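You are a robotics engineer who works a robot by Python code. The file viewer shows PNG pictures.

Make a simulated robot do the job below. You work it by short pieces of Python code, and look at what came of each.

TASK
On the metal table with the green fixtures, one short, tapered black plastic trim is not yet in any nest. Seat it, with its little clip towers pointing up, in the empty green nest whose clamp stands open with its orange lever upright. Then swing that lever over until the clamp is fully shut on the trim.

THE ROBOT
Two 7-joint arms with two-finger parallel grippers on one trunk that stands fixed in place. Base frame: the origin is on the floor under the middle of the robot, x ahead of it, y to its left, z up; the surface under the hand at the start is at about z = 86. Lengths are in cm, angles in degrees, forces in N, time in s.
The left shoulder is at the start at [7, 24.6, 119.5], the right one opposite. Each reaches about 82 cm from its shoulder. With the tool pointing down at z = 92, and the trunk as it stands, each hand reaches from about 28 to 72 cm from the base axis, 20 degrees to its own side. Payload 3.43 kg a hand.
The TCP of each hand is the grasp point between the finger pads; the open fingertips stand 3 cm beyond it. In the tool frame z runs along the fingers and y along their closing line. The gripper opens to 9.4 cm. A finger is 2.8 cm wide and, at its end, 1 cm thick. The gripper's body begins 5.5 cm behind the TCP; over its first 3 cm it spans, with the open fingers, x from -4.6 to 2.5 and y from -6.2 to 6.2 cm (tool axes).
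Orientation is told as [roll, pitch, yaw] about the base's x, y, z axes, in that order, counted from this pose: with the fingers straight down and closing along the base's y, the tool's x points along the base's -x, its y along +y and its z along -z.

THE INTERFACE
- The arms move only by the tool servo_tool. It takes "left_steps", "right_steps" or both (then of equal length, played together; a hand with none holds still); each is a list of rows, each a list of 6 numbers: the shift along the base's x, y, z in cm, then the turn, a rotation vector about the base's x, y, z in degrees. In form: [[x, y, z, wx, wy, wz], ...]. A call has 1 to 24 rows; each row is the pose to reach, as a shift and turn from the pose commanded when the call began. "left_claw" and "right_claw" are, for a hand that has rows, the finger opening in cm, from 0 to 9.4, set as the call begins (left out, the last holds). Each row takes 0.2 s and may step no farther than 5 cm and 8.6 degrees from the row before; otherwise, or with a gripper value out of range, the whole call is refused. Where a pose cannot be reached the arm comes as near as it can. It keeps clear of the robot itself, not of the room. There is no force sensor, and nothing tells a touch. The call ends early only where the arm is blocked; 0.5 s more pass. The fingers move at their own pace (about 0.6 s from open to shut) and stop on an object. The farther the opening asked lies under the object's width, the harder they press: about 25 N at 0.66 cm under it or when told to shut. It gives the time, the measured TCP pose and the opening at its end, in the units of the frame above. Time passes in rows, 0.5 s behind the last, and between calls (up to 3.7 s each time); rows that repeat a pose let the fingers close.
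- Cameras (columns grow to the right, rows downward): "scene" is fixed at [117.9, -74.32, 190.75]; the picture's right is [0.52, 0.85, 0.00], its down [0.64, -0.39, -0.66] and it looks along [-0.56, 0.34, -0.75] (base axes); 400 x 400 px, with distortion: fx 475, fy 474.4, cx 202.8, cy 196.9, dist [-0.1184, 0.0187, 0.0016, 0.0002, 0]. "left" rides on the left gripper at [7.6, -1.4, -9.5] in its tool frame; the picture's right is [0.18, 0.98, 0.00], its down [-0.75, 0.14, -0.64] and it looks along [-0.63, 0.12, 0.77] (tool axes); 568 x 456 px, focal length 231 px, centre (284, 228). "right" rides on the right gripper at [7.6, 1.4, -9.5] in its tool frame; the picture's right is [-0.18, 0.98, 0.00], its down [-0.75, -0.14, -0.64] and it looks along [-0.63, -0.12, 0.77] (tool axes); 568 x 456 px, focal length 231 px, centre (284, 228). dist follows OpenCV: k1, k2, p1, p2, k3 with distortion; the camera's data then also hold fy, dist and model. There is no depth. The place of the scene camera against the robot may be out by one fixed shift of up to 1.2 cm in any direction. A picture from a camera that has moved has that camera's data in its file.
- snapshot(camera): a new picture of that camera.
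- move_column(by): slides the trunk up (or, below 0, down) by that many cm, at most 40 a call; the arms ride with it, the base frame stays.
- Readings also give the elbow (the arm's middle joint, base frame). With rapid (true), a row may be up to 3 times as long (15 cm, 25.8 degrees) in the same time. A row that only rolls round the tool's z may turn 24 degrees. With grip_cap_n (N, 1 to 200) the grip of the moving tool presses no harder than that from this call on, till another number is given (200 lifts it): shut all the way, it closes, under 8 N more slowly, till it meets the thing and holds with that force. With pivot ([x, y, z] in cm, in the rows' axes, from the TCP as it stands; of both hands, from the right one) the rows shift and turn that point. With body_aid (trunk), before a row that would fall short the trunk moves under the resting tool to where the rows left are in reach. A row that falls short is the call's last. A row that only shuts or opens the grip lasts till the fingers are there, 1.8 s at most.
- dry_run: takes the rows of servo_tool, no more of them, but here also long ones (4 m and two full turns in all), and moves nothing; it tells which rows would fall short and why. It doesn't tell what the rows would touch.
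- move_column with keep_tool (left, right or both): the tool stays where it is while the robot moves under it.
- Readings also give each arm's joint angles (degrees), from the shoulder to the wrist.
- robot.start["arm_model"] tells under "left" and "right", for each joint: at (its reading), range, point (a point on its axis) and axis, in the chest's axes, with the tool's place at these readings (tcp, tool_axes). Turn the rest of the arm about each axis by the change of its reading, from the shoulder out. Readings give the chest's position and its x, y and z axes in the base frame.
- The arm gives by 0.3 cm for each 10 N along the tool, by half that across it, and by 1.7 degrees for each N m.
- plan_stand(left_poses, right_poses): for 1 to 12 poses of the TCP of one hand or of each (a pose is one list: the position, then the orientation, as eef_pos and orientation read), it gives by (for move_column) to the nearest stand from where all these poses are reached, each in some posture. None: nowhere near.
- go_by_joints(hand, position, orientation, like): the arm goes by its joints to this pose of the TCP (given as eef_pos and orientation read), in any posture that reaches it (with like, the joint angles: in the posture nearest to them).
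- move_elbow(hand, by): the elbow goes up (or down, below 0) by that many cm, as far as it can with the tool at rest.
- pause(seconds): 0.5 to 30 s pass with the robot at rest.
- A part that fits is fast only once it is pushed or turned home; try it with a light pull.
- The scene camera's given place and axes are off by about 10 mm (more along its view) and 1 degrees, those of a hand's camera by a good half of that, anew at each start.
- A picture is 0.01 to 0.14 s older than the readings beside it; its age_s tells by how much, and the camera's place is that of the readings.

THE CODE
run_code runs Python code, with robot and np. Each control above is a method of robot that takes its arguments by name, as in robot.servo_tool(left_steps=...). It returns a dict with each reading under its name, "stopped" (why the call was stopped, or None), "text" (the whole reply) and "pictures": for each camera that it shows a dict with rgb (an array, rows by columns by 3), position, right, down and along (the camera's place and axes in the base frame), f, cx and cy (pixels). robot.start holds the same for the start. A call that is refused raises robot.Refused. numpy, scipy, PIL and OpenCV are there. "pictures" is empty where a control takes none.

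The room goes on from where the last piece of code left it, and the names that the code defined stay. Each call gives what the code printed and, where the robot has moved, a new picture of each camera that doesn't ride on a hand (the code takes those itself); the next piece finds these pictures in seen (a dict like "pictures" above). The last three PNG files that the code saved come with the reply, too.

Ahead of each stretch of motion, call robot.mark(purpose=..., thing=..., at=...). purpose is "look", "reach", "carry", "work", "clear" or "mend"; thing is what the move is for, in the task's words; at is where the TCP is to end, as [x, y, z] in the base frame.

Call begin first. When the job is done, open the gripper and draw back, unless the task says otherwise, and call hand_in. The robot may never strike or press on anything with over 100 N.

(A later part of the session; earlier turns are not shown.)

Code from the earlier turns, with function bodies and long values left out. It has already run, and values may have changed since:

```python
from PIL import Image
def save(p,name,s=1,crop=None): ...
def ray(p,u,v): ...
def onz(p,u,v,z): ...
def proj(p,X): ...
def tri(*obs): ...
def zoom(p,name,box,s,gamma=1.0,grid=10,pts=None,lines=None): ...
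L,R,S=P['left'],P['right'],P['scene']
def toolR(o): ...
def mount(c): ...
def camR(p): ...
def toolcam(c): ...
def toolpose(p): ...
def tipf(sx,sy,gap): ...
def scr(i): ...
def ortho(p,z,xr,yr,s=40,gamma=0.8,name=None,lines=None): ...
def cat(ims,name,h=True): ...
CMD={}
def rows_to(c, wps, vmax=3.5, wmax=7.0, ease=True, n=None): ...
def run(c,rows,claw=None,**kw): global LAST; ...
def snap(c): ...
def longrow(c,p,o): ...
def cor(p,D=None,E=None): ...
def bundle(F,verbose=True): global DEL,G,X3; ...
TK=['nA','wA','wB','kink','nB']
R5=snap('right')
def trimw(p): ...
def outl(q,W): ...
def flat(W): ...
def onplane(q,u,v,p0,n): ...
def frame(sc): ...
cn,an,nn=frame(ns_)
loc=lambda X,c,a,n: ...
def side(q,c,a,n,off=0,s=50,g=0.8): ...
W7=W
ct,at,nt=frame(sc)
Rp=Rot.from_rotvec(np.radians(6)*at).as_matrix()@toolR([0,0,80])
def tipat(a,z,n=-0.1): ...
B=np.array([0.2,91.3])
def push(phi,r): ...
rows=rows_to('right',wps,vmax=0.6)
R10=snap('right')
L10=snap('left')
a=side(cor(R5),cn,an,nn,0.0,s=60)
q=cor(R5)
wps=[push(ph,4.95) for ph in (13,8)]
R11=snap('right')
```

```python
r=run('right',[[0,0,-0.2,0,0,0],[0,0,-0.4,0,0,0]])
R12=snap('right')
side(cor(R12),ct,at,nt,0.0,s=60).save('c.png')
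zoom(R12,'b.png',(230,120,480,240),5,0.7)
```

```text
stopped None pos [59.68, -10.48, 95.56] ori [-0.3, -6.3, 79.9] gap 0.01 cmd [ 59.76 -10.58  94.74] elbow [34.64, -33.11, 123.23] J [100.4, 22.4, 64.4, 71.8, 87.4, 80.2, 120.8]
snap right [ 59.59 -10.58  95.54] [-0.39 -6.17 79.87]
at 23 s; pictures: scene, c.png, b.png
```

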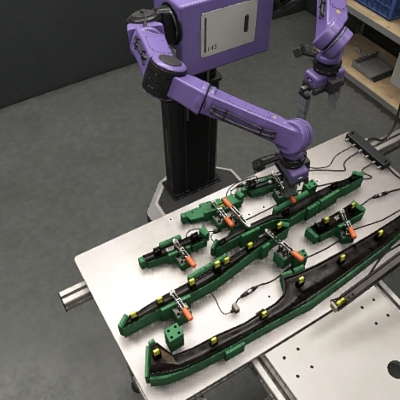

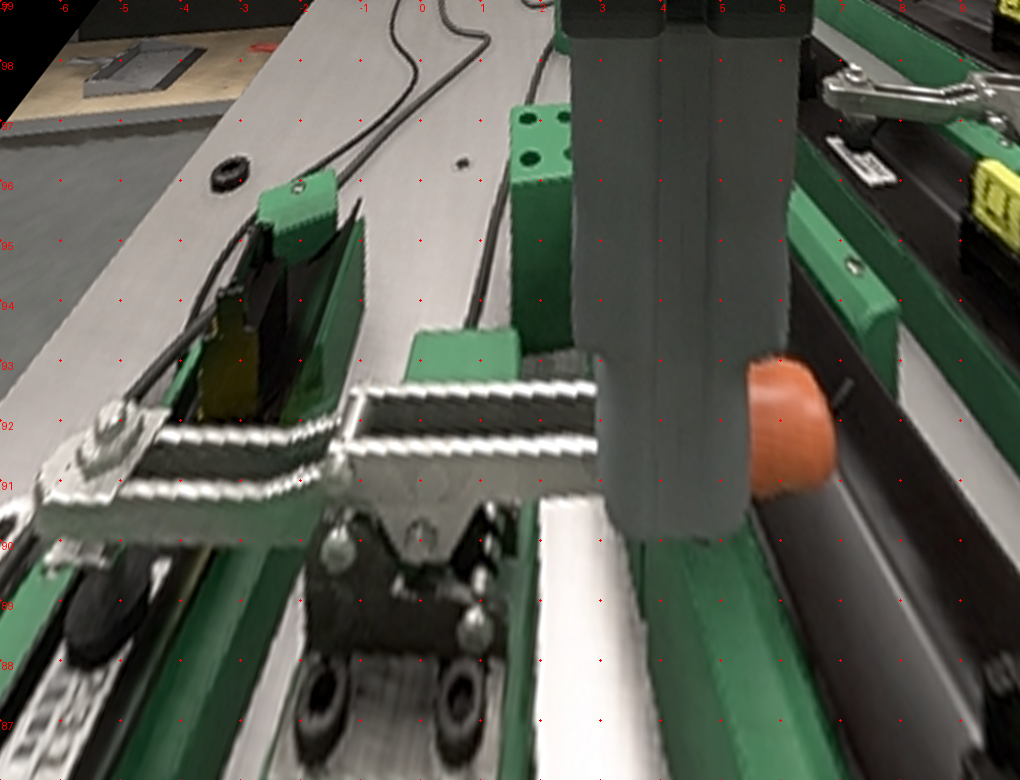

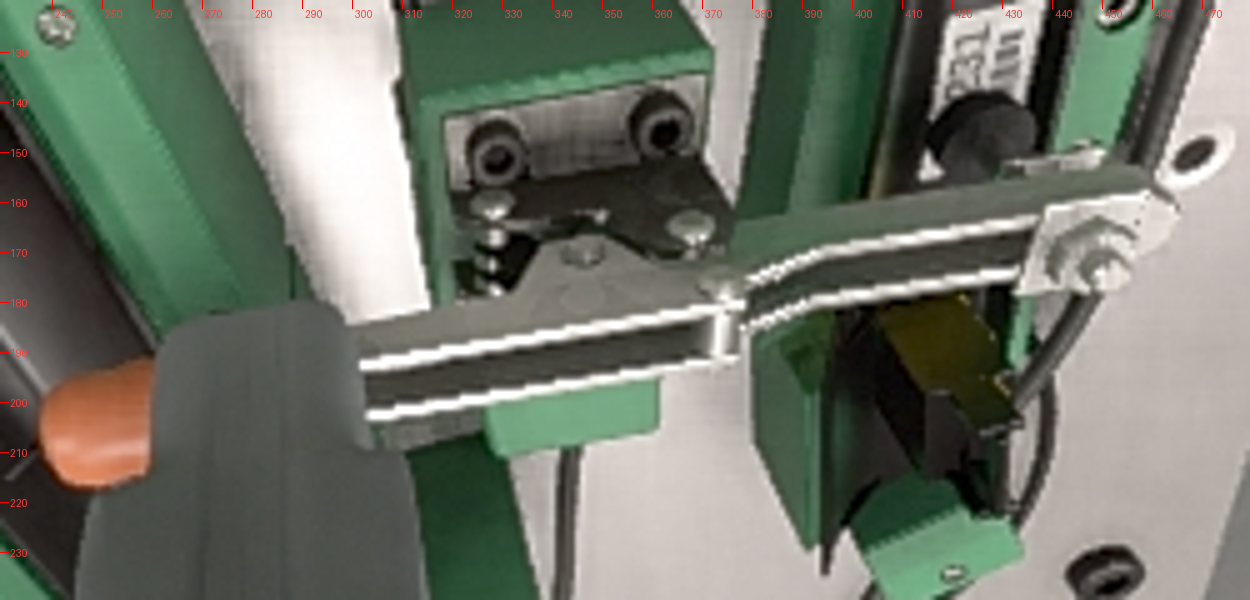

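```python
robot.mark(purpose='clear',thing='orange lever',at=[52,-20,110])
g=CMD['right'][0].copy()
r=run('right',rows_to('right',[(g+[0,-0.4,4.5],Rp)],vmax=2.0))
R13=snap('right')
r=run('right',rows_to('right',[([57.5,-14,105],Rp),([52,-20,110],toolR([0,0,80]))],vmax=3.2),claw=9.4)
R14=snap('right'); L14=snap('left'); S14=snap('scene')
side(cor(R13),ct,at,nt,0.0,s=60).save('a.png')
zoom(L14,'b.png',(100,30,290,200),5,0.7,lines=outl(cor(L),W7),grid=10)
cat([Image.fromarray(p['rgb']).crop((60,120,400,400)).resize((850,700),Image.BICUBIC) for p in (S,S14)],'c.png')
```

```text
stopped None pos [59.88, -10.88, 99.18] ori [0.0, -6.0, 79.9] gap 0.01 cmd [ 59.76 -10.98  99.24] elbow [33.98, -33.51, 125.08] J [104.5, 23.4, 64.8, 72.9, 88.2, 84.6, 118.9]
snap right [ 59.74 -10.93  99.28] [ 2.000e-02 -5.960e+00  7.997e+01]
stopped None pos [52.03, -19.86, 109.75] ori [0.1, -0.1, 79.9] gap 9.38 cmd [ 52. -20. 110.] elbow [26.95, -42.05, 131.82] J [125.3, 41.7, 59.9, 96.0, 84.4, 99.9, 115.3]
snap right [ 51.98 -19.9  109.96] [ 1.200e-01 -7.000e-02  7.976e+01]
snap left [ 51.18   2.62 112.56] [-0.05  0.05  0.05]
at 26 s; pictures: scene, a.png, b.png, c.png
```

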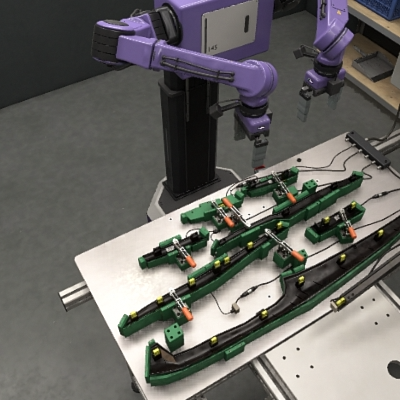

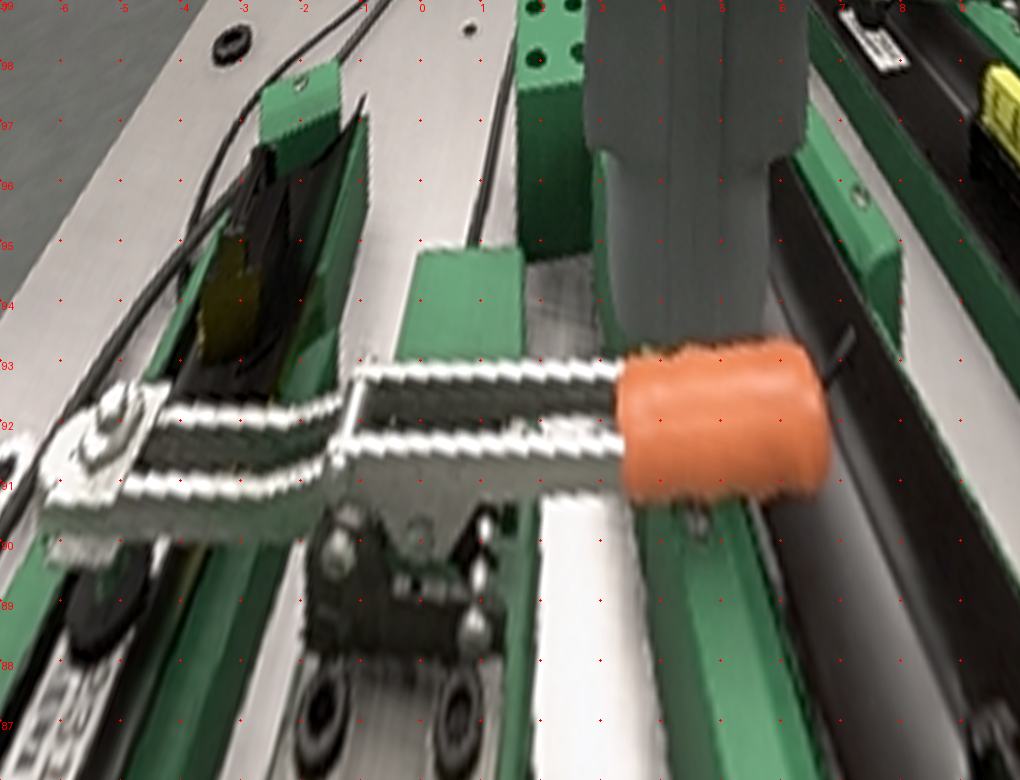

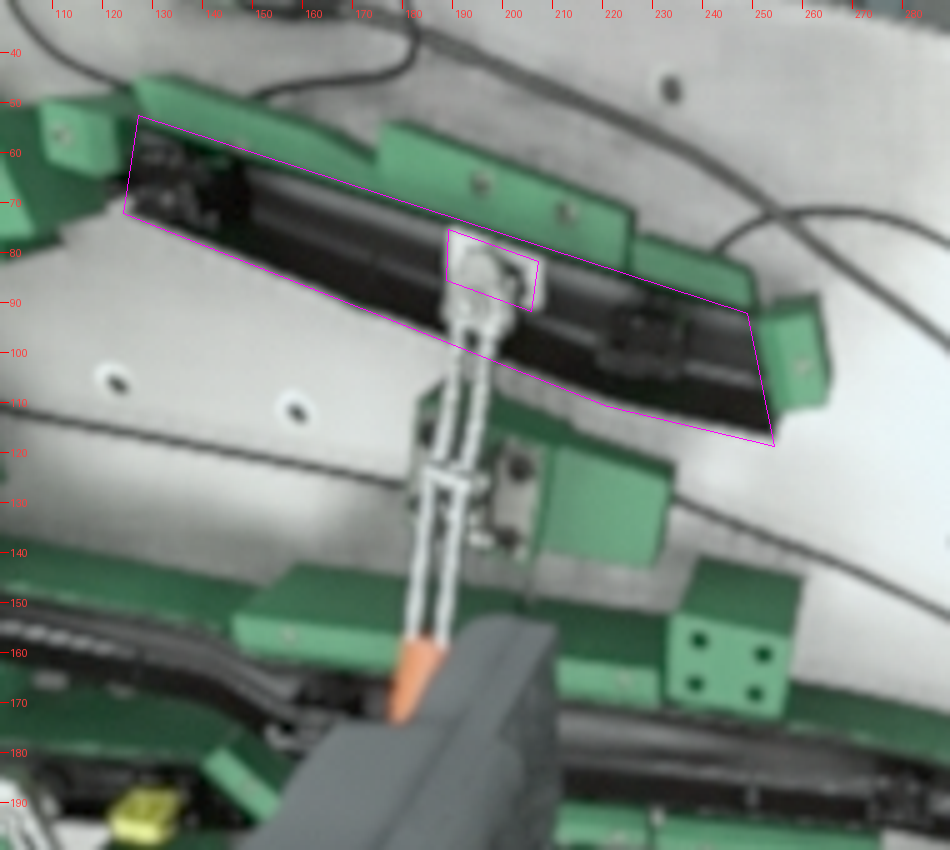

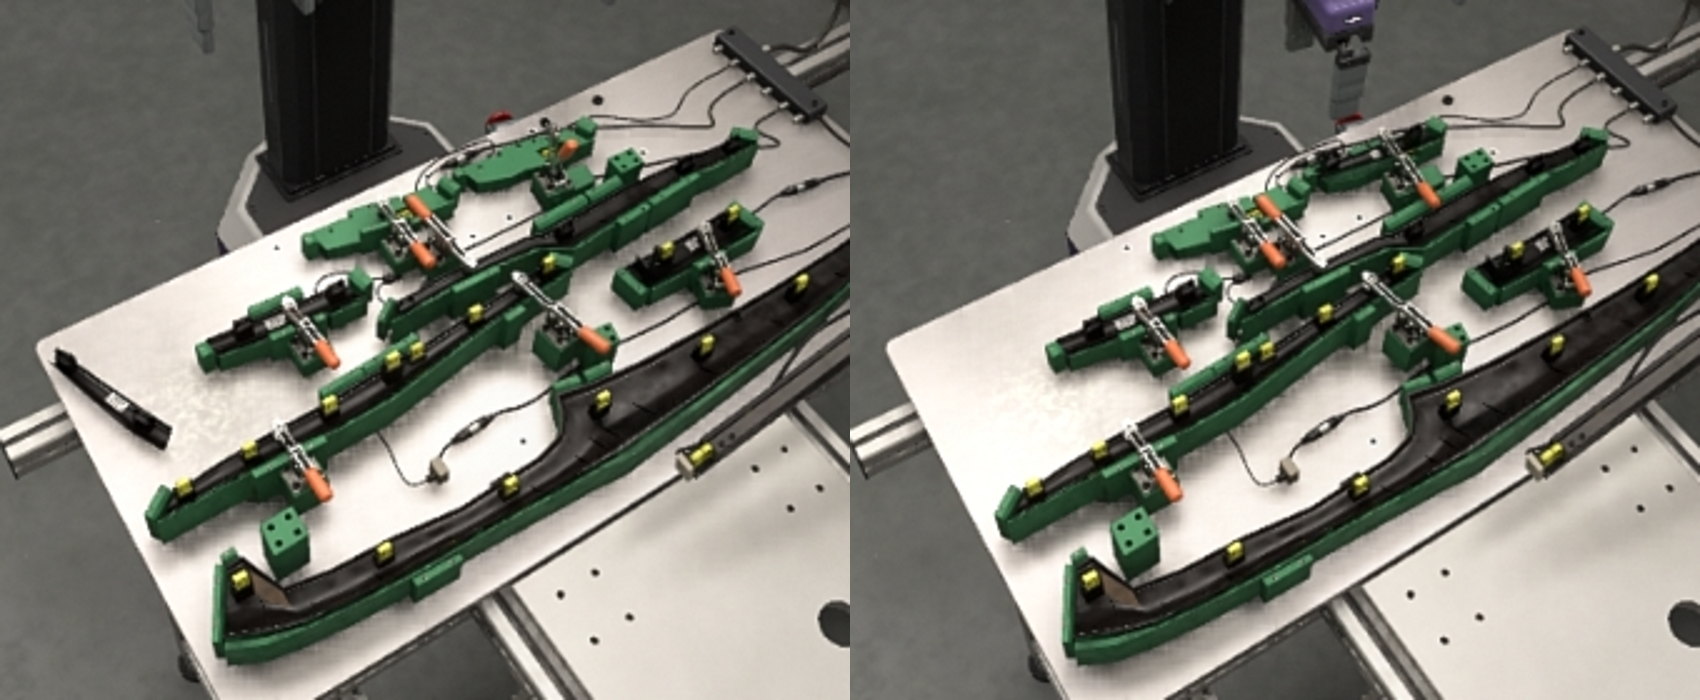

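```python
zoom(R14,'a.png',(225,120,365,290),7,0.6)
q=cor(R14); print({k:proj(q,W7[k]).round(1).tolist() for k in TK})
```

```text
{'nA': [[315.8, 131.4]], 'wA': [[331.6, 222.5]], 'wB': [[317.2, 235.8]], 'kink': [[310.8, 215.3]], 'nB': [[301.6, 138.6]]}
at 26 s; pictures: a.png
```

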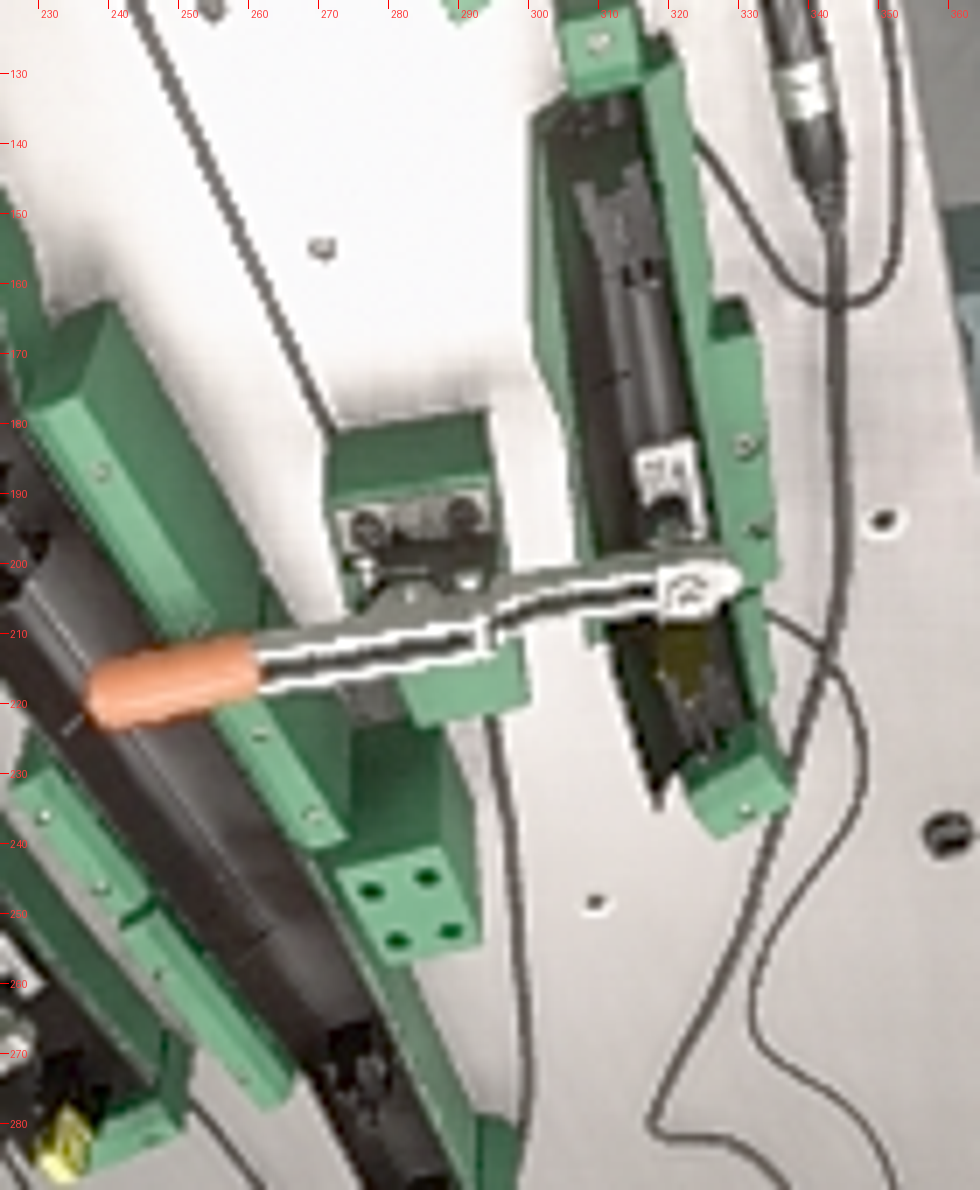

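Request:
hand_in()

```text
Handed in.
```

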